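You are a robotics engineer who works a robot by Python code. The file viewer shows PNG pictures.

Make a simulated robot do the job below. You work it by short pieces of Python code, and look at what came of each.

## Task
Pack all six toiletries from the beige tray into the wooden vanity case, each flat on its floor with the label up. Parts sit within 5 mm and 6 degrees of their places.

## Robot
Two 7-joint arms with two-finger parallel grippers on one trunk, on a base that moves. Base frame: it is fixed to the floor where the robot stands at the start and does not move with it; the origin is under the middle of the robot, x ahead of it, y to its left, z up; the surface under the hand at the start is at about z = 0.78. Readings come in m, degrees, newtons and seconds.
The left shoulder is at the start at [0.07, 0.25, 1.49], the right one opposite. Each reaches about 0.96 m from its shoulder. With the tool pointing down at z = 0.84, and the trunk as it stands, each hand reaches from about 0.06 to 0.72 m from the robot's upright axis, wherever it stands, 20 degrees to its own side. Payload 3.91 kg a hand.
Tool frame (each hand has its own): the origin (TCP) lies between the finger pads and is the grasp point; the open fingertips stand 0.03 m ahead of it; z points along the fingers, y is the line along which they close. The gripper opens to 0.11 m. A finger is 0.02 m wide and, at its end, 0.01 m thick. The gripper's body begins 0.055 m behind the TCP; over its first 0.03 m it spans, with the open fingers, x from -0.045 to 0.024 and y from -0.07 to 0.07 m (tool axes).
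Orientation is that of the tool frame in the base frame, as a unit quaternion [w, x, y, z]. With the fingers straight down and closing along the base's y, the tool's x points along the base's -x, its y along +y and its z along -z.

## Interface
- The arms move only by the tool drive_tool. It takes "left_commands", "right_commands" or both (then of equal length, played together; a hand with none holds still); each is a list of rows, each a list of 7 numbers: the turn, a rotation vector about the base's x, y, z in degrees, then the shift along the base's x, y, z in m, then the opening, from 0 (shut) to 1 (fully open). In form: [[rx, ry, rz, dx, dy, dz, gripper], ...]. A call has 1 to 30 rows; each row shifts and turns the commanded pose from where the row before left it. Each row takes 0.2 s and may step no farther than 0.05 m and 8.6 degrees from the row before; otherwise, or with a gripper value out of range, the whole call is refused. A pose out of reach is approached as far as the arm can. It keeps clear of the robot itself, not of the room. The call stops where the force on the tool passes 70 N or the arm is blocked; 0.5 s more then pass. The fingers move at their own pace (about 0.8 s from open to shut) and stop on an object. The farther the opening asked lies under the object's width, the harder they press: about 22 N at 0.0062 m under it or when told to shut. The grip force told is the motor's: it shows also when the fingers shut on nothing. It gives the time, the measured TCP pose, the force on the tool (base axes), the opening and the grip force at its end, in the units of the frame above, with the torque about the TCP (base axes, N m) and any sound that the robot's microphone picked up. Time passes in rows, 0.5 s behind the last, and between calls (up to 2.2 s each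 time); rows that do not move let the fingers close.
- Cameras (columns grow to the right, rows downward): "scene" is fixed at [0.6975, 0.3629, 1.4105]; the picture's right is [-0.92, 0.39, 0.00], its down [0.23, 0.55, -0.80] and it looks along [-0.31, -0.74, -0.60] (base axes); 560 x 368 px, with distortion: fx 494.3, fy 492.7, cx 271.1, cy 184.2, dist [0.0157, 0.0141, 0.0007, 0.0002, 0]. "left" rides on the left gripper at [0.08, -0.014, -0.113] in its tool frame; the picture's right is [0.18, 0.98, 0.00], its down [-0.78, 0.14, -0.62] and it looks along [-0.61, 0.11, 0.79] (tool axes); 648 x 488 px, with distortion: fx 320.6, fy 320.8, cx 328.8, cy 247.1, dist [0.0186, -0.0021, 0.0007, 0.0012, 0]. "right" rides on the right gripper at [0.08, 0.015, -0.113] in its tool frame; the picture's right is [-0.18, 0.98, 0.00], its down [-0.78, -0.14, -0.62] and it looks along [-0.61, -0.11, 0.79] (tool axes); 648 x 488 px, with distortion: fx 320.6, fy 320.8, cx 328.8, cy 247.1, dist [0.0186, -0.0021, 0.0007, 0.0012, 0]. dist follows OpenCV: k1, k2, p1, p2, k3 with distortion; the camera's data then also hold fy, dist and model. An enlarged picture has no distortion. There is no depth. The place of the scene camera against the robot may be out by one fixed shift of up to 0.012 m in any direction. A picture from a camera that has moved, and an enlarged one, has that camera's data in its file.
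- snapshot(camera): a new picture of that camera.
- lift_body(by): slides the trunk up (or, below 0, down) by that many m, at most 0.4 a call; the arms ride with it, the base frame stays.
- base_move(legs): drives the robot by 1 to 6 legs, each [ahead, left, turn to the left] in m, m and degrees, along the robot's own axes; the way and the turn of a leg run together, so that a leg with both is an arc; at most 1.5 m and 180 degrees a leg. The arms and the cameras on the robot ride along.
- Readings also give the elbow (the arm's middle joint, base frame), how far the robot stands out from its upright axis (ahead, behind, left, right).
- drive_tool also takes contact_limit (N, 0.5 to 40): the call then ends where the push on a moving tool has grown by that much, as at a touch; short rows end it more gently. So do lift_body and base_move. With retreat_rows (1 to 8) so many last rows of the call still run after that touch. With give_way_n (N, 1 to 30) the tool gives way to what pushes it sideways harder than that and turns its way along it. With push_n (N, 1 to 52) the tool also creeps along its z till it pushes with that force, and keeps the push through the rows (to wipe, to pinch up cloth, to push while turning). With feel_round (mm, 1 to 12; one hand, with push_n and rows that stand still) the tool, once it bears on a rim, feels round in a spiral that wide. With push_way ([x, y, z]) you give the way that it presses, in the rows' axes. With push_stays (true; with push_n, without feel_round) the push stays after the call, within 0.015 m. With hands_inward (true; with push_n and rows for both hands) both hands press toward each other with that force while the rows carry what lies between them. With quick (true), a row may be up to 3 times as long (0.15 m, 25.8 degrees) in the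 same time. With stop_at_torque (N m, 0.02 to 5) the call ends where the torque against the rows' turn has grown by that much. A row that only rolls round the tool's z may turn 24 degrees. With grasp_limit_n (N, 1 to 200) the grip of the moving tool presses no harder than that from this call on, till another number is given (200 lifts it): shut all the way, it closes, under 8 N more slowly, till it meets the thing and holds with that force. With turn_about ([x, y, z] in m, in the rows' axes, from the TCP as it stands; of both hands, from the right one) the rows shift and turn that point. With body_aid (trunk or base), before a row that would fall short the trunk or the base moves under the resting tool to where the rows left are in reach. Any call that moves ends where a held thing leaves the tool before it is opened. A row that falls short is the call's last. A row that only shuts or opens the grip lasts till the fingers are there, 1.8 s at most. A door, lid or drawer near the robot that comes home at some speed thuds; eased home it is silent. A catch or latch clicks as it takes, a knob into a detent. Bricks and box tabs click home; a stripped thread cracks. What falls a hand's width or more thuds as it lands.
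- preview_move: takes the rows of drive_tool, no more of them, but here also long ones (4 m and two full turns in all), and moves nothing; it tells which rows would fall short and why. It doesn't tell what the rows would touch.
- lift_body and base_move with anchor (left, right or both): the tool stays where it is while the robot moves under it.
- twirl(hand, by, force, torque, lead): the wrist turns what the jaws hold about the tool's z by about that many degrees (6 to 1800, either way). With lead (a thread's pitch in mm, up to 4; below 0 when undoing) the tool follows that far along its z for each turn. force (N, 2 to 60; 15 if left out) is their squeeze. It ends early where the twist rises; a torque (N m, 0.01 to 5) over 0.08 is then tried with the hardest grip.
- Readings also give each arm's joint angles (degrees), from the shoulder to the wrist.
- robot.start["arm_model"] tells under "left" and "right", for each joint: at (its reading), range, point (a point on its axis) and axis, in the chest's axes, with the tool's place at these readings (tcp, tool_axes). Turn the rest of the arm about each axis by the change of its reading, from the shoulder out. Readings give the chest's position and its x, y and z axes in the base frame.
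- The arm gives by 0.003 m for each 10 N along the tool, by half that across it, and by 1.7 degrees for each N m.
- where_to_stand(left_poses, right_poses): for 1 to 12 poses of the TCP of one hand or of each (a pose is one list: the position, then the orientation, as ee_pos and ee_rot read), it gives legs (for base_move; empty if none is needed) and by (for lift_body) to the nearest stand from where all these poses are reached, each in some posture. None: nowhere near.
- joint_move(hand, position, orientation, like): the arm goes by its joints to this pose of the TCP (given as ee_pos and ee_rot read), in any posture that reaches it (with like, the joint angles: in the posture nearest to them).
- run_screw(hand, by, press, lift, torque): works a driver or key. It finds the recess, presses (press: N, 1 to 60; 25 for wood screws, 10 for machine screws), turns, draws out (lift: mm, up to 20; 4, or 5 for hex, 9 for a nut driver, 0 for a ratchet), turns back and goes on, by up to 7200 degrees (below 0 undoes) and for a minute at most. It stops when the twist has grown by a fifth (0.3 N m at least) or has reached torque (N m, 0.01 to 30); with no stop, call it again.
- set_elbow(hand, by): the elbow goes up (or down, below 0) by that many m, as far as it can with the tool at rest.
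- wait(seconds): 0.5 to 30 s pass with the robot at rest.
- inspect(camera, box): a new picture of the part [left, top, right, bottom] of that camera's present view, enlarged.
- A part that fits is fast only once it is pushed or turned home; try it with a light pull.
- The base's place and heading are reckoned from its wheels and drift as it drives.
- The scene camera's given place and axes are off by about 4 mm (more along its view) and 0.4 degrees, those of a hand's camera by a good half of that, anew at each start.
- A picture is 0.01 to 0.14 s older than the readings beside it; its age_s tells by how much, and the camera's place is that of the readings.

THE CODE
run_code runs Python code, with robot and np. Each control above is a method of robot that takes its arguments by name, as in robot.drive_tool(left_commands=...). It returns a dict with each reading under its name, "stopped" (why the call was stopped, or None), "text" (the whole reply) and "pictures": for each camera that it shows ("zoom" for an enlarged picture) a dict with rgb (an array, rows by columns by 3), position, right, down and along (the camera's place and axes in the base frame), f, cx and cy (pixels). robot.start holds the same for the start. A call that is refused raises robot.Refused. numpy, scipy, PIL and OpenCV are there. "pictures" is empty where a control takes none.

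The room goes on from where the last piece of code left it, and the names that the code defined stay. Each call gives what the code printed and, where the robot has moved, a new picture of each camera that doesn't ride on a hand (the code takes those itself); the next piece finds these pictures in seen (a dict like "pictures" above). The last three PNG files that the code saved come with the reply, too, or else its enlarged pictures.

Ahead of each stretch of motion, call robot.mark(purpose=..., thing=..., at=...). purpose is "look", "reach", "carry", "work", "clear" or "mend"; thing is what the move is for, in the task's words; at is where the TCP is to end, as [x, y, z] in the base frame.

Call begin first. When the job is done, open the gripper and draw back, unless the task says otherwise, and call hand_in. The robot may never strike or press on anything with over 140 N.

Request:
begin()

```text
The code runs in /workdir/runs/start0.
time_s: 0.0
left_ee_pos: [0.4238, -0.0104, 1.1177]
left_ee_rot: [-0.001, 0.0, 1.0, 0.001]
left_wrist_force: [0.2, -0.3, 0.2]
left_ft_torque: [-0.01, 0.01, -0.01]
left_grip_width: 0.1099
left_finger_force: 0.1
left_joint angles: [46.2, 16.6, -72.4, 110.7, 50.6, -105.1, 81.9]
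left_elbow: [0.3537, 0.347, 1.2228]
right_ee_pos: [0.4229, -0.4086, 1.0002]
right_ee_rot: [-0.001, 0.0, 1.0, 0.001]
right_wrist_force: [-0.3, -0.1, 0.3]
right_ft_torque: [0.01, 0.0, 0.03]
right_grip_width: 0.11
right_finger_force: 0.0
right_joint angles: [-5.5, 35.8, -4.1, 107.9, 35.2, -96.7, 13.7]
right_elbow: [0.0607, -0.4843, 1.1639]
trunk travel left (down, up): [-0.925, 0.015]
robot x, y, heading: [0.0024, 0.0005, 0.1]
stands out: [0.47, 0.29, 0.415, 0.563]
chest position: [0.0049, -0.002, 1.4896]
chest axes: [[1.0, 0.0, -0.0027], [0.0, 1.0, 0.0011], [0.0027, -0.0011, 1.0]]
at 0 s; pictures: scene
```

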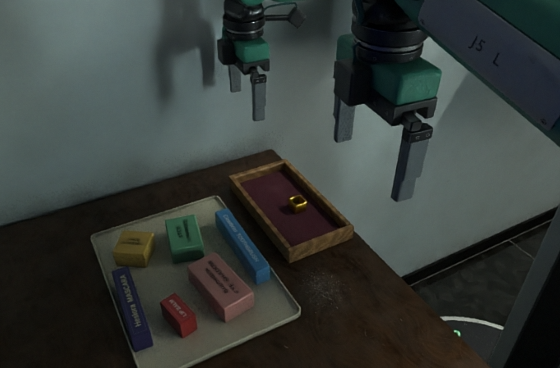

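```python
from PIL import Image
print(robot.start.keys())
print({k:v for k,v in robot.start['pictures']['scene'].items() if k!='rgb'})
def save(p,name,s=1):
    im=Image.fromarray(p['rgb'] if isinstance(p,dict) else p)
    if s!=1: im=im.resize((int(im.width*s),int(im.height*s)),Image.LANCZOS)
    im.save(name)
L0=robot.snapshot(camera='left'); R0=robot.snapshot(camera='right')
print(L0.keys(), L0['pictures'].keys())
save(L0['pictures']['left'],'l0.png',1.5); save(R0['pictures']['right'],'r0.png',1.5)
z=robot.inspect(camera='scene',box=[70,140,380,368]); Z0=z['pictures']['zoom']
print({k:(v if k!='rgb' else v.shape) for k,v in Z0.items()})
save(Z0,'z0.png')
```

```text
dict_keys(['stopped', 'text', 'time_s', 'left_ee_pos', 'left_ee_rot', 'left_wrist_force', 'left_ft_torque', 'left_grip_width', 'left_finger_force', 'left_joint angles', 'left_elbow', 'right_ee_pos', 'right_ee_rot', 'right_wrist_force', 'right_ft_torque', 'right_grip_width', 'right_finger_force', 'right_joint angles', 'right_elbow', 'trunk travel left (down, up)', 'robot x, y, heading', 'stands out', 'chest position', 'chest axes', 'pictures', 'arm_model'])
{'position': array([0.6975, 0.3629, 1.4105]), 'right': array([-0.9228,  0.3853,  0.    ]), 'down': array([ 0.2313,  0.554 , -0.7998]), 'along': array([-0.3082, -0.738 , -0.6003]), 'f': 494.3, 'cx': 271.1, 'cy': 184.2, 'fy': 492.7, 'dist': array([0.0157, 0.0141, 0.0007, 0.0002, 0.    ]), 'model': 'radial', 'age_s': 0.075}
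dict_keys(['stopped', 'text', 'taken', 'pictures']) dict_keys(['left'])
{'position': array([0.6975, 0.3629, 1.4105]), 'right': array([-0.9228,  0.3853,  0.    ]), 'down': array([ 0.2313,  0.554 , -0.7998]), 'along': array([-0.3082, -0.738 , -0.6003]), 'f': 799.7, 'cx': 354.1, 'cy': 71.6, 'age_s': 0.075, 'rgb': (369, 560, 3)}
at 0 s; pictures: l0.png, r0.png, z0.png
```

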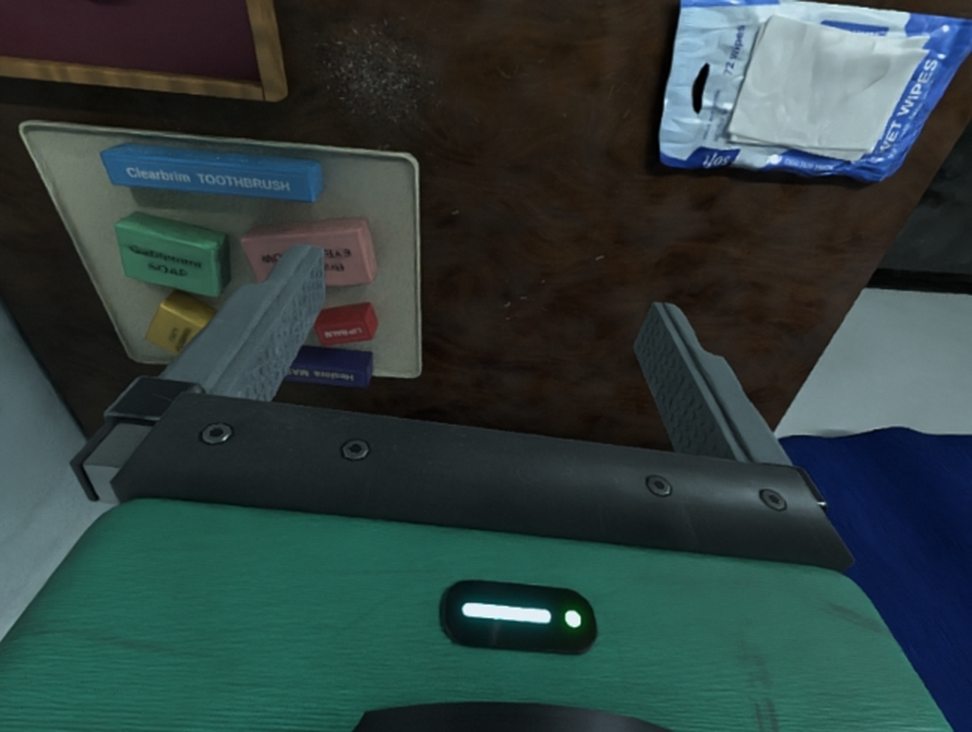

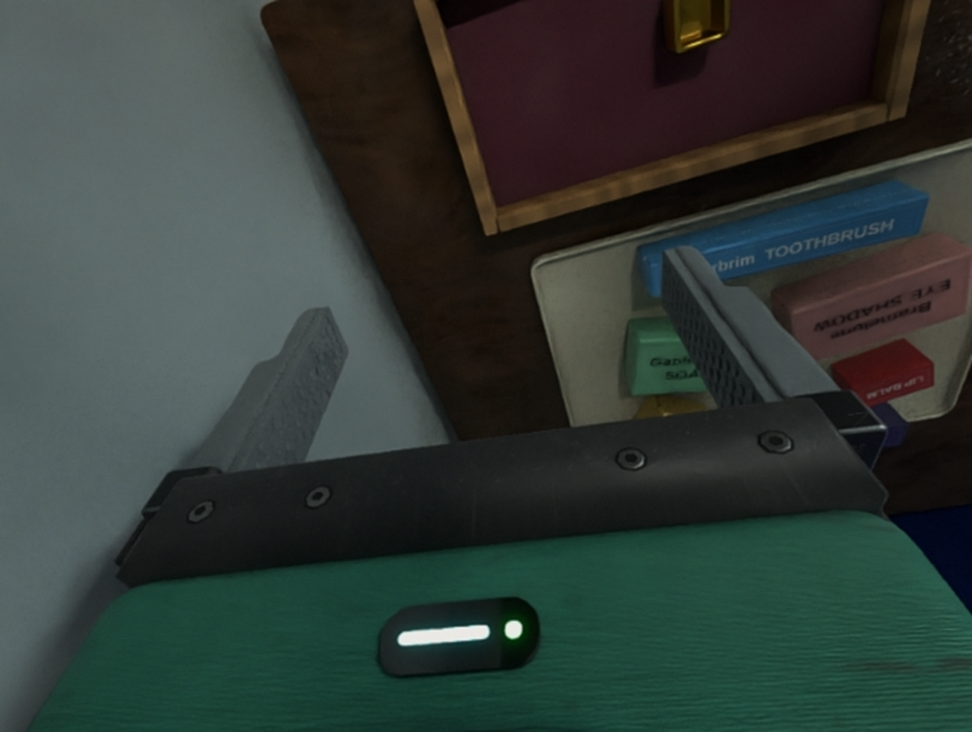

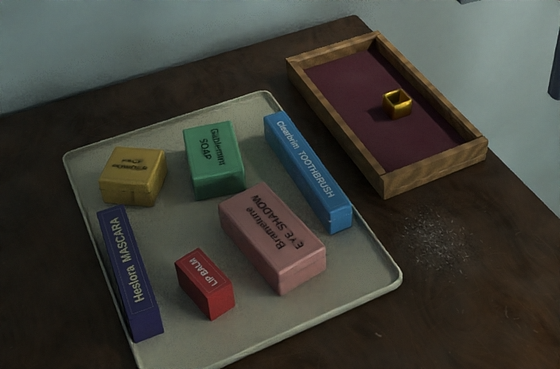

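```python
def zoom(cam,box,name=None,s=1):
    p=robot.inspect(camera=cam,box=box)['pictures']['zoom']
    if name: save(p,name,s)
    print(name,p['rgb'].shape,p['f'],p['cx'],p['cy'])
    return p
Zc=zoom('scene',[220,152,368,268],'zc.png',2)
Za=zoom('scene',[95,200,225,285],'za.png',2)
Zb=zoom('scene',[95,255,265,365],'zb.png',2)
```

```text
zc.png (369, 560, 3) 1568.5 207.2 102.5
za.png (369, 560, 3) 2134.3 758.8 -67.6
zb.png (369, 560, 3) 1632.2 579.9 -230.9
at 0 s; pictures: zc.png, za.png, zb.png
```

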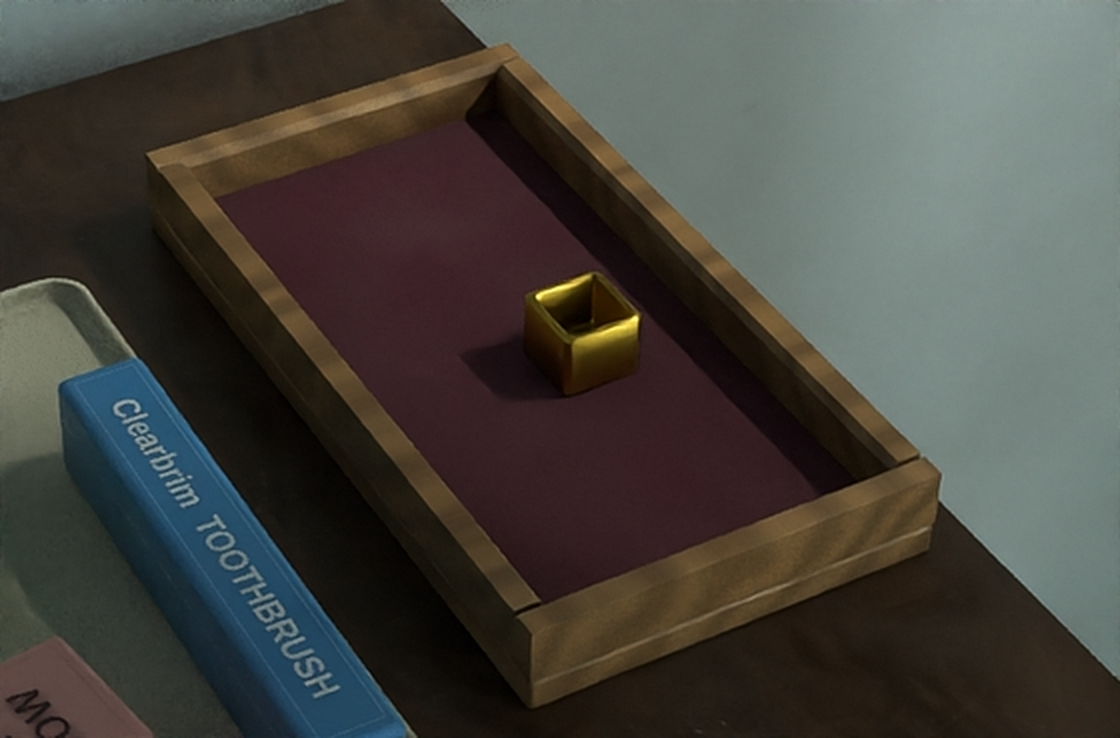

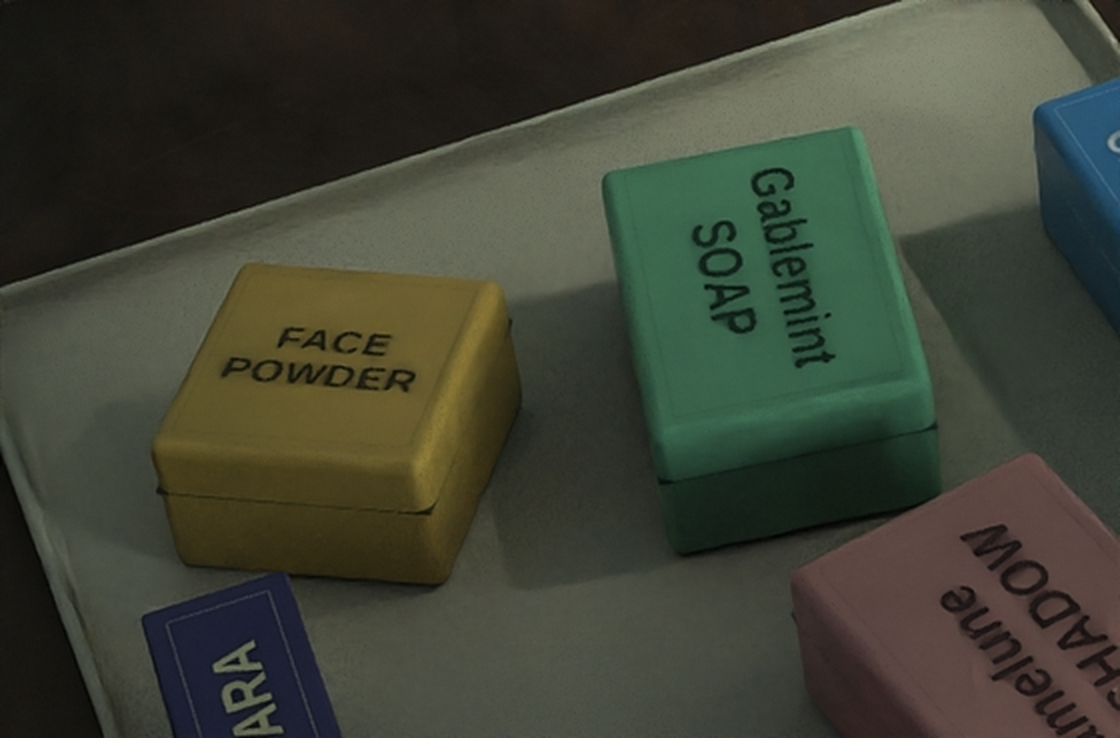

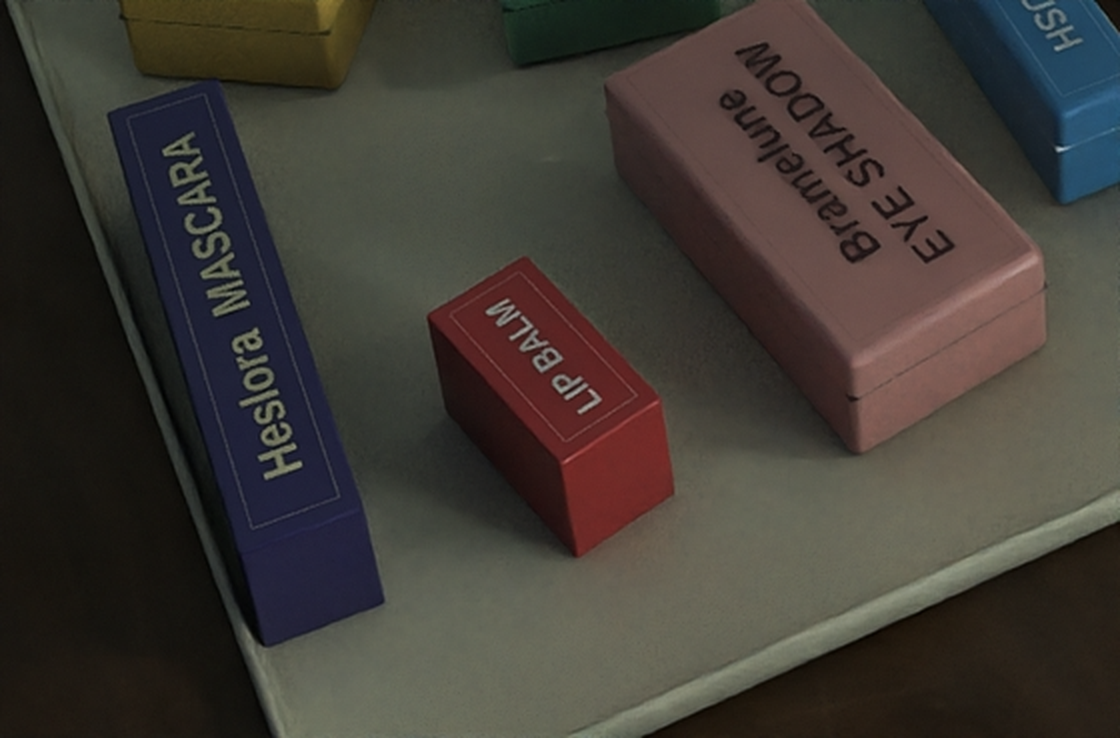

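```python
Zl1=zoom('left',[0,0,300,225],'zl1.png',1.7)
Zr1=zoom('right',[260,0,648,290],'zr1.png',1.7)
Zl2=zoom('left',[60,110,280,275],'zl2.png',1.7)
for k in (Zl1,Zr1): print({a:b for a,b in k.items() if a!='rgb'})
```

```text
zl1.png (488, 648, 3) 701.3 710.3 535.6
zr1.png (488, 648, 3) 543.4 117.0 414.9
zl2.png (488, 648, 3) 949.8 790.7 404.8
{'position': array([ 0.3444, -0.0252,  1.2314]), 'right': array([-0.1786,  0.984 ,  0.0021]), 'down': array([0.7768, 0.1397, 0.6141]), 'along': array([ 0.6038,  0.1113, -0.7893]), 'f': 701.3, 'cx': 710.3, 'cy': 535.6, 'age_s': 0.07}
{'position': array([ 0.3442, -0.3923,  1.1132]), 'right': array([0.1782, 0.984 , 0.001 ]), 'down': array([ 0.7766, -0.1413,  0.614 ]), 'along': array([ 0.6043, -0.1087, -0.7893]), 'f': 543.4, 'cx': 117.0, 'cy': 414.9, 'age_s': 0.091}
at 0 s; pictures: zl1.png, zr1.png, zl2.png
```

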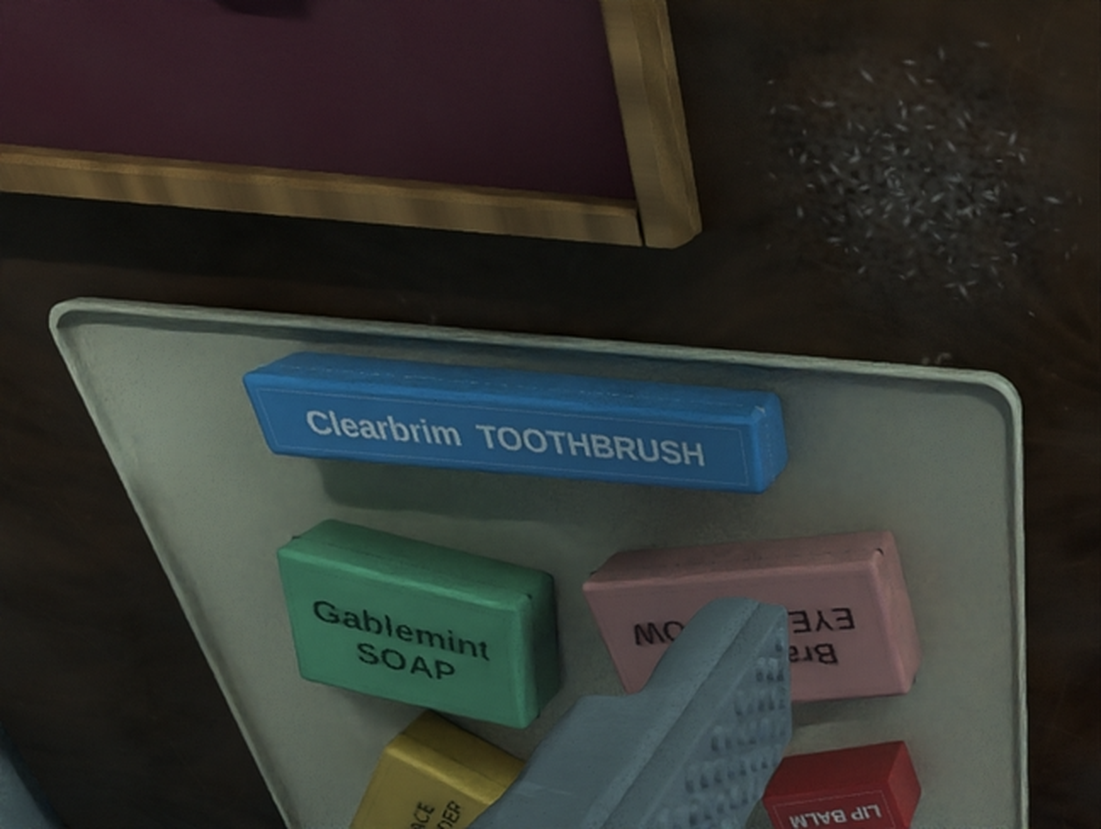

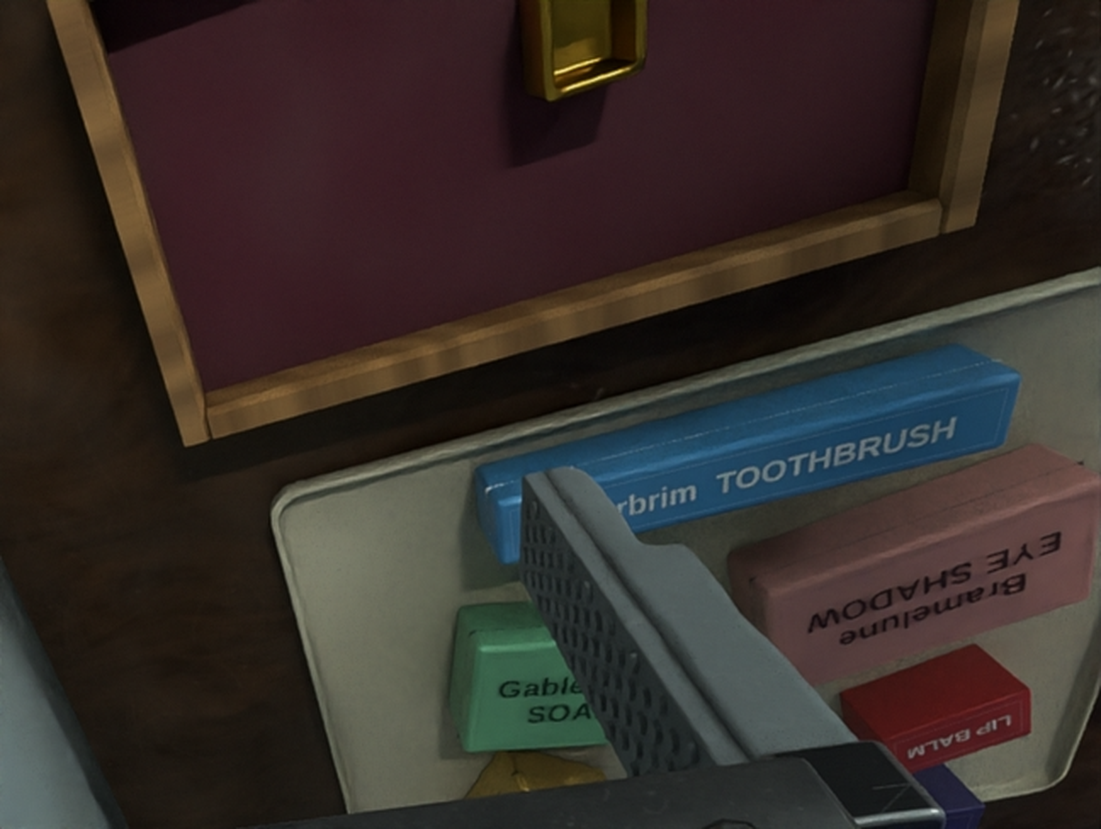

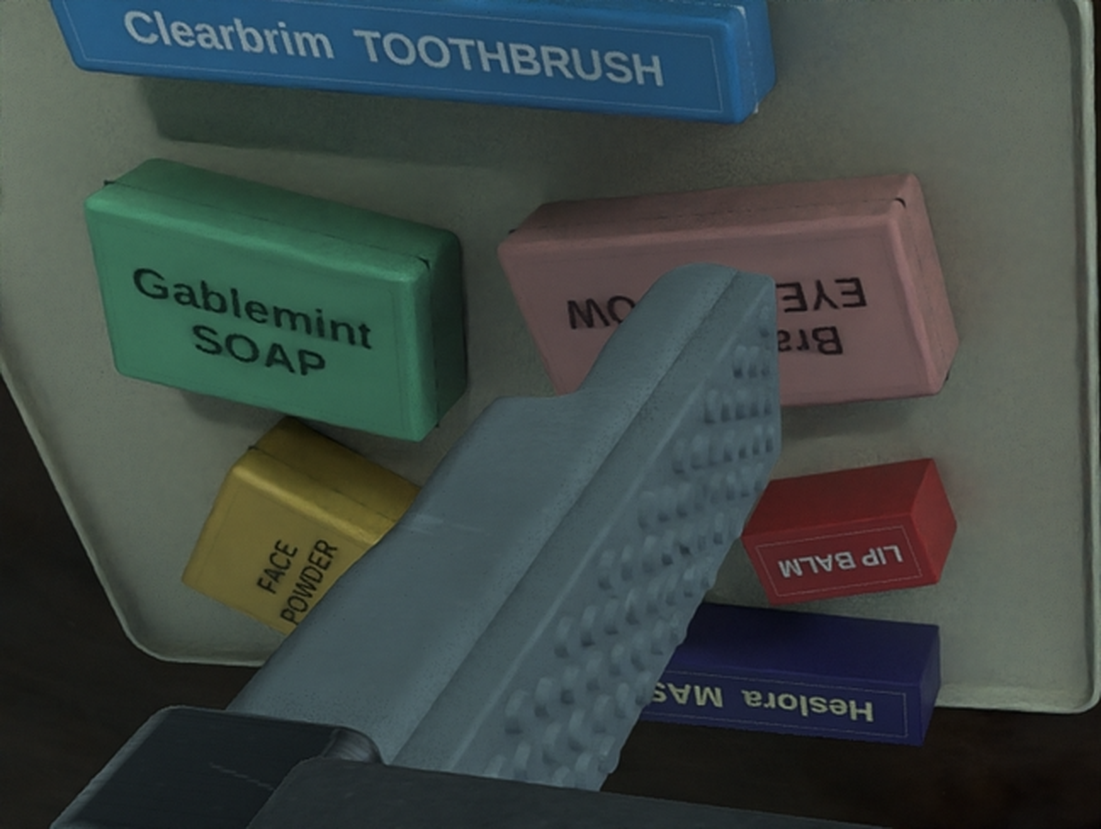

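```python
import cv2
def ray(p,u,v,s=1):
    u=(u+0.5)/s-0.5; v=(v+0.5)/s-0.5
    if 'dist' in p:
        K=np.array([[p['f'],0,p['cx']],[0,p['fy'],p['cy']],[0,0,1]])
        x,y=cv2.undistortPoints(np.array([[[u,v]]],float),K,np.array(p['dist']))[0,0]
    else: x=(u-p['cx'])/p['f']; y=(v-p['cy'])/p['f']
    d=p['along']+x*p['right']+y*p['down']
    return np.array(p['position']),d/np.linalg.norm(d)
def onz(p,u,v,z,s=1):
    o,d=ray(p,u,v,s); return o+d*(z-o[2])/d[2]
def tri(*rs):
    A=np.zeros((3,3));b=np.zeros(3)
    for o,d in rs:
        M=np.eye(3)-np.outer(d,d);A+=M;b+=M@o
    X=np.linalg.solve(A,b)
    return X.round(4),[round(np.linalg.norm(np.cross(X-o,d))*1000,1) for o,d in rs]
np.set_printoptions(precision=4,suppress=True,linewidth=150)
print('case D top',tri(ray(Zc,530,628,2),ray(Zl1,675,247,1.7),ray(Zr1,975,225,1.7)))
print('case A top',tri(ray(Zc,147,153,2),ray(Zr1,185,446,1.7)))
print('lip top near -x',tri(ray(Zb,660,397,2),ray(Zl2,912,515,1.7),ray(Zr1,1029,688,1.7)))
print('lip top near +x',tri(ray(Zb,562,462,2),ray(Zl2,936,584,1.7),ray(Zr1,1029,733,1.7)))
print('lip bot near -x',tri(ray(Zb,674,494,2),ray(Zl2,932,459,1.7),ray(Zr1,975,645,1.7)))
print('lip bot near +x',tri(ray(Zb,578,556,2),ray(Zl2,957,524,1.7)))
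print('masc top near +x',tri(ray(Zb,241,553,2),ray(Zl2,921,745,1.7)))
print('masc bot near -x',tri(ray(Zb,385,602,2),ray(Zl2,938,625,1.7)))
for n,(u,v) in dict(A=(147,153),B=(508,44),C=(941,472),D=(530,628)).items(): print(n,onz(Zc,u,v,0.81,2))
for n,(u,v) in dict(A=(153,228),C=(930,547),D=(531,707)).items(): print(n,onz(Zc,u,v,0.78,2))
```

```text
case D top (array([ 0.4375, -0.1783,  0.8159]), [np.float64(3.0), np.float64(3.8), np.float64(1.7)])
case A top (array([ 0.4622, -0.4188,  0.8212]), [np.float64(1.7), np.float64(1.7)])
lip top near -x (array([ 0.619 , -0.1077,  0.8207]), [np.float64(3.1), np.float64(2.6), np.float64(0.6)])
lip top near +x (array([ 0.6434, -0.0997,  0.8205]), [np.float64(2.7), np.float64(2.6), np.float64(0.3)])
lip bot near -x (array([ 0.6194, -0.1075,  0.788 ]), [np.float64(2.1), np.float64(2.5), np.float64(0.5)])
lip bot near +x (array([ 0.6435, -0.1002,  0.786 ]), [np.float64(2.9), np.float64(2.9)])
masc top near +x (array([ 0.7123, -0.1041,  0.818 ]), [np.float64(3.3), np.float64(3.3)])
masc bot near -x (array([ 0.686 , -0.1054,  0.7852]), [np.float64(3.0), np.float64(3.0)])
A [ 0.4588 -0.4353  0.81  ]
B [ 0.3243 -0.4481  0.81  ]
C [ 0.2991 -0.1999  0.81  ]
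D [ 0.4338 -0.1878  0.81  ]
A [ 0.4587 -0.4342  0.78  ]
C [ 0.2989 -0.2007  0.78  ]
D [ 0.4331 -0.1871  0.78  ]
at 0 s; pictures: none, as the robot has not moved
```

```python
from scipy.optimize import least_squares
from scipy.spatial.transform import Rotation as Rot
for n,pts,P,z in [
 ('lip',[(428,317),(527,256),(660,397),(562,462)],Zb,0.812),
 ('masc',[(108,114),(219,79),(363,507),(241,553)],Zb,0.812),
 ('eye',[(603,78),(795,-12),(1045,255),(853,368)],Zb,0.812),
 ('soap',[(602,173),(860,124),(932,385),(655,440)],Za,0.812),
 ('pow',[(242,262),(503,281),(422,468),(150,445)],Za,0.812),
 ('sock',[(524,294),(597,270),(643,315),(570,342)],Zc,0.81),
 ('inner',[(188,167),(503,64),(893,468),(540,604)],Zc,0.81),
 ]:
    Q=np.array([onz(P,u,v,z,2) for u,v in pts])
    print(n,Q.mean(0),[round(float(np.linalg.norm(Q[i]-Q[(i+1)%4])),4) for i in range(4)],np.degrees(np.arctan2(*(Q[2]-Q[1]+Q[3]-Q[0])[[1,0]])).round(1))
Zt=zoom('scene',[195,200,295,290],'zt.png',2)
Zs=zoom('scene',[255,175,348,237],'zs.png',2)
Zr2=zoom('right',[270,0,460,165],'zr2.png',1.7)
```

```text
lip [ 0.6408 -0.1396  0.812 ] [0.0271, 0.0549, 0.0264, 0.055] 109.3
masc [ 0.7044 -0.1843  0.812 ] [0.0274, 0.1417, 0.0268, 0.142] 93.0
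eye [ 0.5644 -0.1706  0.812 ] [0.0552, 0.1113, 0.0542, 0.1139] 104.6
soap [ 0.5892 -0.3026  0.812 ] [0.0554, 0.0845, 0.0554, 0.084] 84.2
pow [ 0.6764 -0.3112  0.812 ] [0.0557, 0.0545, 0.0555, 0.0539] 61.5
sock [ 0.3611 -0.3087  0.81  ] [0.0259, 0.0257, 0.0262, 0.0267] 97.3
inner [ 0.3796 -0.3156  0.81  ] [0.1192, 0.2318, 0.1171, 0.2288] 95.2
zt.png (369, 560, 3) 2022.4 386.7 -64.9
zs.png (369, 560, 3) 2932.1 99.7 54.9
zr2.png (488, 648, 3) 958.3 216.8 731.7
at 0 s; pictures: zt.png, zs.png, zr2.png
```

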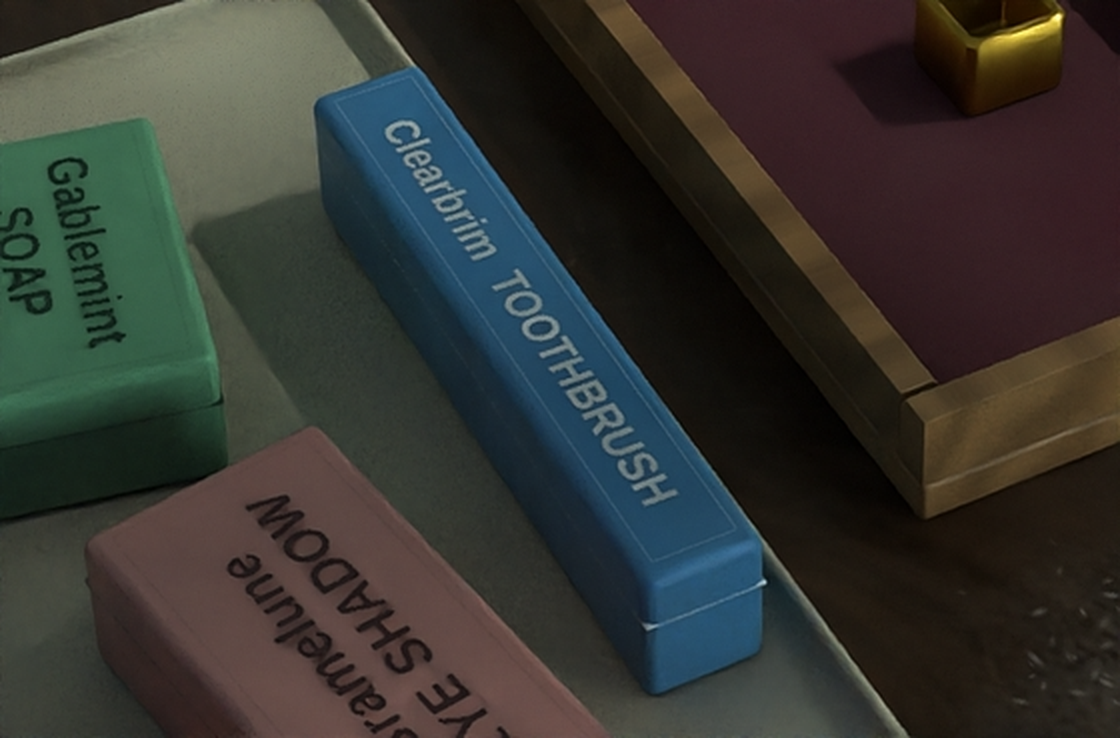

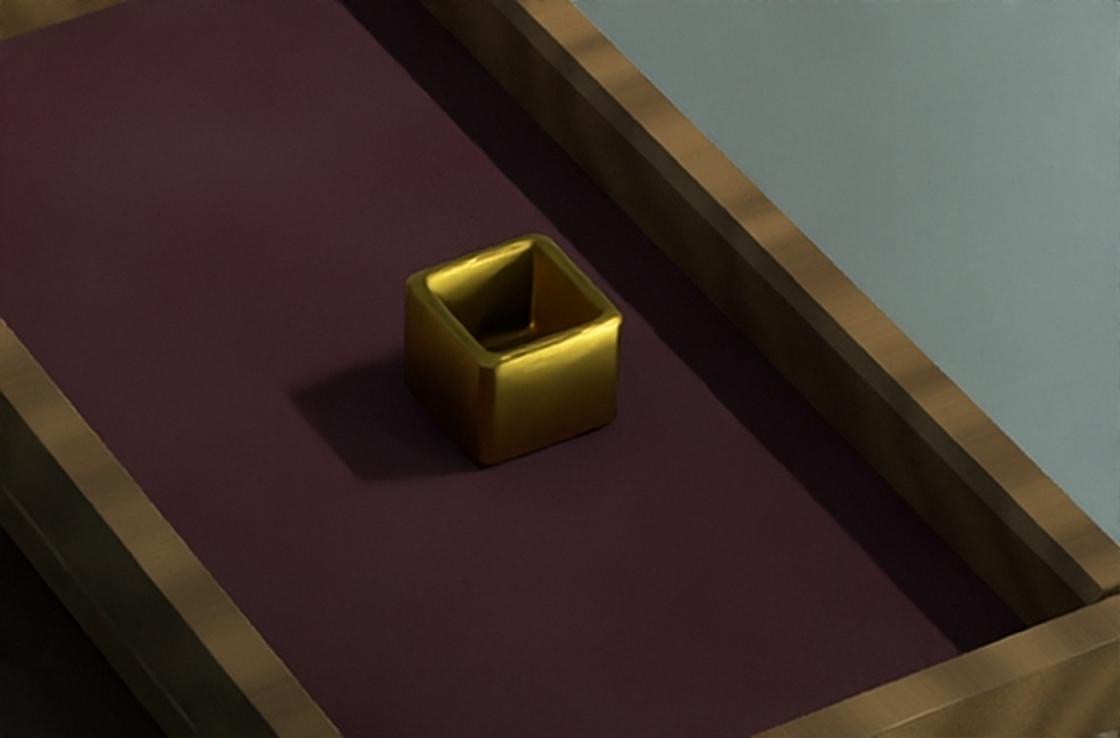

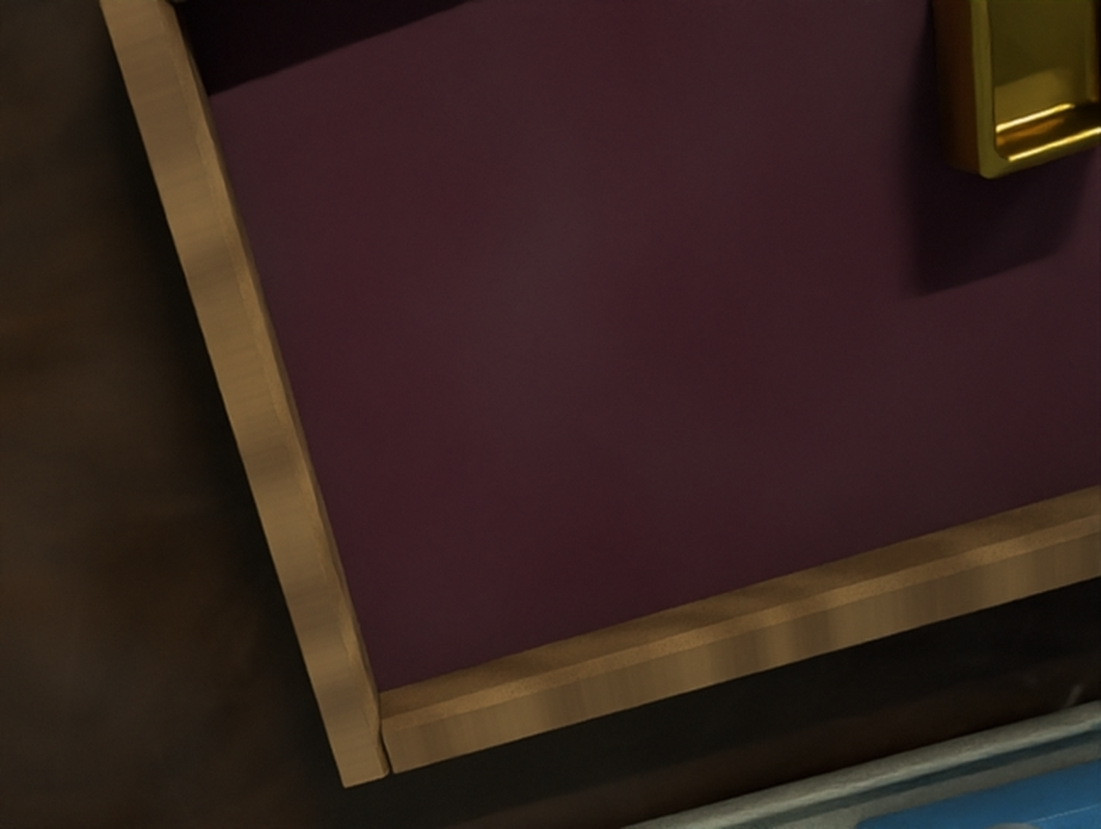

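```python
pcs=dict(T=(6,1),M=(5,1),E=(4,2),S=(3,2),P=(2,2),L=(2,1))
sols=[]
def rec(g,left):
    if not left: sols.append(g.copy()); return
    r,c=np.argwhere(g=='.')[0]
    for k in left:
        for (a,b) in {pcs[k],pcs[k][::-1]}:
            if c+a<=8 and r+b<=4 and (g[r:r+b,c:c+a]=='.').all():
                h=g.copy();h[r:r+b,c:c+a]=k;rec(h,[x for x in left if x!=k])
g=np.full((4,8),'.');g[1,4]='#';rec(g,list(pcs))
for s in sols: print('\n'.join(' '.join(r) for r in s[::-1]),'\n')
S0=robot.start['pictures']['scene']
print('wall foot',onz(S0,405,283,0.0),onz(S0,553,219,0.0))
print('table',onz(S0,0,225,0.78),onz(S0,273,150,0.78),onz(S0,485,366,0.78))
for j in robot.start['arm_model']['right']: print(j, robot.start['arm_model']['right'][j]) if isinstance(robot.start['arm_model']['right'],dict) else print(j)
```

```text
T T T T T T P P
E E E E L L P P
E E E E # S S S
M M M M M S S S 

wall foot [-0.2512 -0.6076 -0.    ] [-1.0535 -0.6711  0.    ]
table [ 0.9001 -0.4916  0.78  ] [ 0.3181 -0.534   0.78  ] [0.2599 0.102  0.78  ]
at [-5.52, 35.75, -4.13, 107.92, 35.22, -96.66, 13.71]
range [[-66.0, 170.0], [-23.0, 147.0], [-147.0, 147.0], [2.0, 144.0], [-164.0, 164.0], [-115.0, 115.0], [-172.0, 172.0]]
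point [[0.0659, -0.1727, 0.0007], [0.0659, -0.2483, 0.0008], [0.0568, -0.3185, -0.0961], [0.0554, -0.4812, -0.3248], [0.1742, -0.4641, -0.3268], [0.4169, -0.4049, -0.2966], [0.4171, -0.4049, -0.3516]]
axis [[0.0, -1.0, 0.0011], [-0.9956, 0.0001, 0.0934], [-0.0758, -0.5852, -0.8073], [0.126, -0.8088, 0.5744], [0.9644, 0.2355, 0.1199], [0.2369, -0.9715, 0.0023], [0.0045, -0.0013, -1.0]]
slides [False, False, False, False, False, False, False]
tcp [0.4177, -0.4051, -0.4866]
tool_axes [[-1.0, 0.0, -0.0045], [0.0, 1.0, -0.0013], [0.0045, -0.0013, -1.0]]
at 0 s; pictures: none, as the robot has not moved
```

```python
from scipy.ndimage import map_coordinates, gaussian_filter
def q2R(q): return Rot.from_quat([q[1],q[2],q[3],q[0]]).as_matrix()
def Rz(a): 
    a=np.radians(a);return np.array([[np.cos(a),-np.sin(a),0],[np.sin(a),np.cos(a),0],[0,0,1]])
st=robot.start
# a view = picture + camera name + tool pose
def mkview(p,cam,rd):
    v=dict(p);v['cam']=cam
    v['hands']=[(np.array(rd[h+'_ee_pos']),q2R(rd[h+'_ee_rot']),rd[h+'_grip_width']) for h in ('left','right')]
    v['Rc']=np.array([p['right'],p['down'],p['along']]).T
    U,_,Vt=np.linalg.svd(v['Rc']);v['Rc']=U@Vt
    v['img']=gaussian_filter(p['rgb'].astype(float),(0.7,0.7,0))
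    return v
par={}
for c in ('scene','left','right'): par[c]=np.zeros(6)   # camera-frame shift (m), rot (rad)
def campose(v,par):
    d=par[v['cam']]; R=v['Rc']
    return np.array(v['position'])+R@d[:3], R@Rot.from_rotvec(d[3:]).as_matrix()
def proj(v,X,par):
    o,R=campose(v,par); Y=(np.atleast_2d(X)-o)@R
    x=Y[:,0]/Y[:,2];y=Y[:,1]/Y[:,2]
    if 'dist' in v:
        k1,k2,p1,p2,k3=v['dist'];r2=x*x+y*y;k=1+k1*r2+k2*r2*r2
        x,y=x*k+2*p1*x*y+p2*(r2+2*x*x),y*k+p1*(r2+2*y*y)+2*p2*x*y
        return np.c_[x*v['f']+v['cx'],y*v['fy']+v['cy']]
    return np.c_[x*v['f']+v['cx'],y*v['f']+v['cy']]
# boxes: x,y,z0,yaw(long axis),L,W,H
par['L']=np.array([0.641,-0.138,0.784,109.3,0.055,0.0265,0.033])
par['M']=np.array([0.704,-0.183,0.784,93,0.142,0.0265,0.033])
par['E']=np.array([0.564,-0.169,0.784,104.6,0.113,0.055,0.033])
par['S']=np.array([0.589,-0.301,0.784,84.2,0.084,0.055,0.033])
par['P']=np.array([0.676,-0.310,0.784,61.5,0.055,0.055,0.033])
par['T']=np.array([0.50,-0.24,0.784,95,0.170,0.0265,0.033])
par['K']=np.array([0.364,-0.302,0.788,95.2,0.026,0.026,0.026])
par['C']=np.array([0.3796,-0.3156,0.78,95.2,0.249,0.135,0.030])
def corner(b,sx,sy,sz): return b[:3]+Rz(b[3])@np.array([sx*b[4]/2,sy*b[5]/2,sz*b[6]])
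V={n:mkview(p,c,st) for n,p,c in [('Zc',Zc,'scene'),('Za',Za,'scene'),('Zb',Zb,'scene'),('Zt',Zt,'scene'),('Zs',Zs,'scene'),('Zl1',Zl1,'left'),('Zl2',Zl2,'left'),('Zr1',Zr1,'right'),('Zr2',Zr2,'right')]}
# sx=+1: +y end ; sy=+1: -x side
obs=[('Zc','C',-1,-1,1,147,153),('Zc','C',-1,1,1,508,44),('Zc','C',1,1,1,941,472),('Zc','C',1,-1,1,530,628),('Zc','C',1,-1,0,531,707),('Zc','C',1,1,0,930,547),('Zc','C',-1,-1,0,153,228),
('Zl1','C',1,-1,1,675,247),('Zl1','C',1,-1,0,701,230),('Zr1','C',1,-1,1,975,225),('Zr1','C',-1,-1,1,185,446),('Zr2','C',-1,-1,1,343,788),
('Zb','L',-1,-1,1,428,317),('Zb','L',-1,1,1,527,256),('Zb','L',1,1,1,660,397),('Zb','L',1,-1,1,562,462),('Zb','L',1,1,0,674,494),('Zb','L',1,-1,0,578,556),
('Zl2','L',1,1,1,912,515),('Zl2','L',1,-1,1,936,584),('Zl2','L',1,1,0,932,459),('Zl2','L',1,-1,0,957,524),('Zl2','L',-1,-1,1,772,604),('Zr1','L',1,1,1,1029,688),('Zr1','L',1,-1,1,1029,733),('Zr1','L',1,1,0,975,645),('Zr1','L',-1,1,0,841,692),
('Zb','M',-1,-1,1,108,114),('Zb','M',-1,1,1,219,79),('Zb','M',1,1,1,363,507),('Zb','M',1,-1,1,241,553),('Zb','M',1,1,0,385,602),('Zb','M',1,-1,0,267,646),('Zl2','M',1,-1,1,921,745),('Zl2','M',1,1,0,938,625),
('Zt','T',-1,-1,1,313,100),('Zt','T',-1,1,1,416,65),('Zt','T',1,1,1,763,537),('Zt','T',1,1,0,762,655),('Zt','T',1,-1,0,655,697),('Zl1','T',-1,1,1,242,374),('Zl1','T',-1,-1,1,272,455),('Zl1','T',1,-1,1,765,494),('Zl1','T',1,1,0,780,392),('Zl1','T',-1,1,0,295,351),
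('Za','S',-1,-1,1,602,173),('Za','S',-1,1,1,860,124),('Za','S',1,-1,0,678,556),('Za','S',1,1,0,942,495),('Zl2','S',-1,1,1,84,201),('Zl2','S',-1,-1,1,117,374),('Zl2','S',1,-1,1,421,443),('Zl2','S',1,1,0,461,232),('Zl2','S',-1,1,0,150,157),
('Za','P',-1,-1,1,242,262),('Za','P',-1,1,1,503,281),('Za','P',1,-1,1,150,445),('Za','P',1,-1,0,181,568),('Za','P',1,1,0,446,587),('Zl2','P',-1,1,0,288,415),('Zl2','P',-1,-1,1,181,583),
('Zb','E',-1,-1,1,603,78),('Zt','E',-1,1,1,316,424),('Zb','E',1,1,1,1045,255),('Zb','E',1,-1,0,858,456),('Zb','E',1,1,0,1047,343),('Zl2','E',-1,1,1,497,245),('Zl2','E',1,1,0,916,173),('Zl2','E',1,-1,1,938,395),
('Zs','K',-1,-1,1,404,276),('Zs','K',-1,1,1,541,229),('Zs','K',1,1,1,626,316),('Zs','K',1,-1,0,484,467),('Zs','K',1,1,0,618,423),('Zr2','K',-1,-1,1,985,181)]
keys=['scene','left','right','L','M','E','S','P','T','K','C']
def pack(par,keys): return np.concatenate([par[k] for k in keys])
def unpack(x,par,keys):
    q=dict(par);i=0
    for k in keys: n=len(par[k]);q[k]=x[i:i+n];i+=n
    return q
def campri(q):
    return np.r_[q['scene'][:3]/0.008,q['scene'][3:]/np.radians(0.3),q['left'][:3]/0.002,q['left'][3:]/np.radians(0.2),q['right'][:3]/0.002,q['right'][3:]/np.radians(0.2)]
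def res(x):
    q=unpack(x,par,keys);r=[]
    for vn,k,sx,sy,sz,u,v in obs:
        s=2 if V[vn]['cam']=='scene' else 1.7
        r+=list((proj(V[vn],corner(q[k],sx,sy,sz),q)[0]-(np.array([u,v])+.5)/s+.5)/1.2)
    r+=list(campri(q))
    r+=[(q[k][2]-q['L'][2])/0.0002 for k in 'MESPT']+[(q['K'][2]-q['C'][2]-0.008)/0.002,(q['L'][2]-q['C'][2]-0.003)/0.002]
    return np.array(r)
so=least_squares(res,pack(par,keys),x_scale='jac',loss='soft_l1');par=unpack(so.x,par,keys)
for k in keys: print(k,par[k])
print(np.sqrt(np.mean(so.fun[:2*len(obs)]**2)))
```

```text
scene [-0.0014  0.0097  0.0127  0.0001  0.     -0.0006]
left [ 0.0001  0.0012 -0.0014 -0.0027  0.0019 -0.0003]
right [ 0.     -0.0008  0.0007 -0.0003 -0.0003  0.0011]
L [  0.6423  -0.1265   0.7849 108.954    0.0532   0.0255   0.0327]
M [ 0.7037 -0.1696  0.7849 93.0031  0.1369  0.026   0.0327]
E [  0.5686  -0.1582   0.7849 104.6266   0.1087   0.0531   0.0312]
S [ 0.5926 -0.2846  0.785  84.4655  0.081   0.0527  0.0321]
P [ 0.6768 -0.2922  0.7849 61.4491  0.0525  0.0532  0.0326]
T [ 0.5064 -0.2333  0.7849 95.6244  0.1648  0.025   0.032 ]
K [ 0.3716 -0.2918  0.7925 96.0341  0.0255  0.0252  0.0216]
C [ 0.3867 -0.3045  0.7815 95.8522  0.2431  0.1315  0.0289]
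0.5666674287900026
at 0 s; pictures: none, as the robot has not moved
```

```python
from PIL import ImageDraw
RAD=dict(L=0.0005,M=0.0005,E=0.003,S=0.003,P=0.003,T=0.0025,K=0.002)
# case extras: inner L, inner W, floor height, chamfer
par['I']=np.array([0.226,0.114,0.008,0.002])
def hitbox(o,D,c,R,h,tmax):
    a=(o-c)@R; d=D@R
    with np.errstate(divide='ignore',invalid='ignore'):
        t1=(-h-a)/d;t2=(h-a)/d
    lo=np.minimum(t1,t2).max(1);hi=np.maximum(t1,t2).min(1)
    return (lo<hi)&(hi>0)&(lo<tmax)
def boxpose(b):
    R=Rz(b[3])
    if len(b)>7: R=R@Rot.from_rotvec([b[7],b[8],0]).as_matrix()
    return b[:3]+np.array([0,0,b[6]/2]),R,b[4:7]/2
def occluders(v,q,skip,names='LMESPTK',m=0.001):
    O=[]
    for k in names:
        if k!=skip:
            c,R,h=boxpose(q[k]);O.append((c,R,h+m))
    for p,R,w in v['hands']:
        for s in (-1,1):
            O.append((p+R@np.array([0,s*(w/2+0.005),0.015]),R,np.array([0.0125,0.008,0.0175])))
            O.append((p+R@np.array([0,s*(w/2+0.009),-0.03]),R,np.array([0.014,0.013,0.035])))
        O.append((p+R@np.array([-0.01,0,-0.10]),R,np.array([0.038,0.080,0.049])))
    C=q['C'];R=Rz(C[3]);I=q['I']
    if skip!='C':
        for s in (-1,1):
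            O.append((C[:3]+R@np.array([s*(C[4]+I[0])/4,0,C[6]/2]),R,np.array([(C[4]-I[0])/4,C[5]/2,C[6]/2])+0.0003))
            O.append((C[:3]+R@np.array([0,s*(C[5]+I[1])/4,C[6]/2]),R,np.array([C[4]/2,(C[5]-I[1])/4,C[6]/2])+0.0003))
    return O
def edges(k,q,o):
    """list of (id,P0,P1,outward normal) of outline edges seen from o"""
    out=[]
    b=q[k];c,R,h=boxpose(b);r=RAD.get(k,0.0003);a=(o-c)@R
    for ax in range(3):
        i,j=[x for x in range(3) if x!=ax]
        for si in (-1,1):
            for sj in (-1,1):
                fi=si*a[i]>h[i]-r;fj=sj*a[j]>h[j]-r
                if fi==fj: continue
                e=np.zeros(3);e[i]=si*(h[i]-r);e[j]=sj*(h[j]-r)
                d=e-a;d[ax]=0;n=np.zeros(3);n[i]=d[j];n[j]=-d[i];n/=np.linalg.norm(n)
                if n[i]*si+n[j]*sj<0:n=-n
                e=e+n*r;t=np.zeros(3);t[ax]=h[ax]-r-0.002
                bottom=(ax!=2 and e[2]<0)
                out.append(((k,ax,si,sj,bottom),c+R@(e-t),c+R@(e+t),R@n))
    if k=='C':
        I=q['I'];zt=h[2];zf=-h[2]+I[2];hi=I[:2]/2
        for ax in (0,1):
            i=1-ax
            for s in (-1,1):
                e=np.zeros(3);t=np.zeros(3);t[ax]=hi[ax]-0.004;n=np.zeros(3);n[i]=-s
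                e[i]=s*hi[i]
                if s*a[i]<hi[i]: e[2]=zf;nm='floor'
                else:
                    e[2]=zt-I[3];nm='rim'
                    if (s*a[i]-hi[i])>(a[2]-zt): e[2]=zt;e[i]=s*(hi[i]+I[3])
                out.append(((k,nm,ax,s,False),c+R@(e-t),c+R@(e+t),R@n))
    return out
def feat(rgb):
    l=np.log(rgb+8.0);m=l.mean(-1,keepdims=True)
    return np.concatenate([(l-m)*2.0,m*0.6],-1)
def measure(v,q,ks,rng=5,step=7,names='LMESPTK',thr=0.035):
    o,_=campose(v,q);H,W=v['img'].shape[:2];M=[]
    if 'F' not in v: v['F']=feat(v['img'])
    for k in ks:
        O=occluders(v,q,k,names)
        for eid,A,B,n in edges(k,q,o):
            a,b=proj(v,np.array([A,B]),q);ln=np.linalg.norm(b-a)
            if ln<8 or ln>6000: continue
            N=max(2,int(ln/step));X=A+np.linspace(0,1,N)[:,None]*(B-A)
            U=proj(v,X,q);t=(b-a)/ln;nn=np.array([t[1],-t[0]])
            ok=(U[:,0]>rng+3)&(U[:,0]<W-rng-4)&(U[:,1]>rng+3)&(U[:,1]<H-rng-4)&((X-o)@v['Rc'][:,2]>0.02)
            for c,R,h in O: ok&=~hitbox(o,X-o,c,R,h,1.0 if h[2]<0.0173 else 5)
            if k=='C' and eid[1]=='floor':
                for c,R,h in occluders(v,q,'x','')[-4:]: ok&=~hitbox(o,X-o,c,R,h-0.0006,0.995)
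            if not ok.any(): continue
            U=U[ok];s=np.arange(-rng-1,rng+1.01,0.25)
            G=U[:,None,None,:]+s[None,:,None,None]*nn+np.array([-2,-1,0,1,2])[None,None,:,None]*t
            F=np.stack([map_coordinates(v['F'][...,c],[G[...,1],G[...,0]],order=1).mean(-1) for c in range(4)],-1)
            g=np.linalg.norm(F[:,8:]-F[:,:-8],axis=-1)/2;sm=s[4:-4]
            im=g.argmax(1);good=(g.max(1)>thr)&(im>0)&(im<len(sm)-1)
            if good.sum()<2: continue
            off=[]
            for gi,ii in zip(g[good],im[good]):
                w=np.clip(gi-0.6*gi[ii],0,None)*(abs(sm-sm[ii])<2.1);off.append((w*sm).sum()/w.sum())
            M.append((k,eid,U[good]+np.array(off)[:,None]*nn))
    return M
def edgeres(v,M,q):
    o,_=campose(v,q);E={};r=[]
    for k,eid,U in M:
        if k not in E: E[k]={e[0]:e for e in edges(k,q,o)}
        if eid not in E[k]: r.append(np.zeros(len(U)));continue
        a,b=proj(v,np.array(E[k][eid][1:3]),q);t=(b-a)/np.linalg.norm(b-a)
        d=(U-a)@np.array([t[1],-t[0]])
        w=(0.4 if eid[4] else 1.0)*min(1,np.sqrt(8/len(U)))
        r.append(d*w/0.7)
    return np.concatenate(r) if r else np.zeros(0)
def overlay(v,q,ks,name,M=None,s=2,gain=1.5):
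    im=Image.fromarray(np.clip(v['rgb']*gain,0,255).astype(np.uint8)).resize((v['rgb'].shape[1]*s,v['rgb'].shape[0]*s),Image.BICUBIC);d=ImageDraw.Draw(im);o,_=campose(v,q)
    for k in ks:
        for eid,A,B,n in edges(k,q,o):
            U=(proj(v,np.array([A,B]),q)+.5)*s-.5
            if np.abs(U).max()<1e4: d.line([tuple(U[0]),tuple(U[1])],fill=(255,255,0))
    for k,eid,U in M or []:
        for u in (U+.5)*s-.5: d.ellipse([u[0]-1.5,u[1]-1.5,u[0]+1.5,u[1]+1.5],fill=(0,255,255))
    im.save(name)
V['Zr3']=mkview(zoom('right',[430,0,630,150]),'right',st)
V['Zr4']=mkview(zoom('right',[400,105,648,300]),'right',st)
V['Zl3']=mkview(zoom('left',[0,0,220,165]),'left',st)
V['Zc2']=mkview(zoom('scene',[225,155,325,220]),'scene',st)
V['Zc3']=mkview(zoom('scene',[262,200,362,266]),'scene',st)
keys=['scene','left','right','L','M','E','S','P','T','K','C','I']
def pri(q):
    return np.r_[campri(q),[(q[k][2]-q['L'][2])/0.0002 for k in 'MESPT'],(q['K'][2]-q['C'][2]-q['I'][2])/0.0001,(q['L'][2]-q['C'][2]-0.003)/0.002,(q['I'][3]-0.002)/0.001]
for it,rng in enumerate((7,4,3)):
    MM={n:measure(v,par,'LMESPTKC',rng) for n,v in V.items()}
    f=lambda x:(lambda q:np.concatenate([edgeres(V[n],MM[n],q) for n in V]+[pri(q)]))(unpack(x,par,keys))
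    so=least_squares(f,pack(par,keys),x_scale='jac',loss='soft_l1',max_nfev=8);par=unpack(so.x,par,keys)
    print(len(so.fun),np.sqrt(np.mean(so.fun**2)))
for k in keys: print(k,par[k])
overlay(V['Zc'],par,'KCT','o1.png',MM['Zc']);overlay(V['Zr1'],par,'LMESPTKC','o2.png',MM['Zr1']);overlay(V['Zb'],par,'LMESPT','o3.png',MM['Zb'])
```

```text
None (488, 648, 3) 1050.8 -324.2 800.7
None (488, 648, 3) 804.9 -158.1 355.1
None (488, 648, 3) 955.4 968.1 729.0
None (369, 560, 3) 2766.4 258.1 166.1
None (369, 560, 3) 2757.5 51.8 -88.5
3885 0.8393752908779701
3945 0.41325749333762485
3950 0.3324367480789215
scene [-0.0013  0.0077  0.0096 -0.0031  0.0003 -0.001 ]
left [ 0.0003  0.0012 -0.0017 -0.0028  0.0034  0.0007]
right [-0.0001 -0.0007  0.001   0.0008 -0.0006  0.0008]
L [  0.6431  -0.1262   0.7828 109.2855   0.0542   0.0263   0.0337]
M [ 0.7049 -0.1678  0.7827 93.0437  0.1346  0.0263  0.0371]
E [  0.5691  -0.1574   0.7828 105.0197   0.1107   0.0547   0.034 ]
S [ 0.5931 -0.2842  0.7826 84.1876  0.0833  0.0544  0.034 ]
P [ 0.6779 -0.292   0.7828 61.2688  0.0543  0.0545  0.0343]
T [ 0.5064 -0.233   0.7829 95.5534  0.1656  0.0265  0.034 ]
K [ 0.3713 -0.2919  0.7908 97.5279  0.0278  0.0244  0.0213]
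C [ 0.3867 -0.3044  0.7798 95.8446  0.2447  0.1329  0.0291]
I [0.2244 0.1127 0.0111 0.0028]
at 0 s; pictures: o1.png, o2.png, o3.png
```

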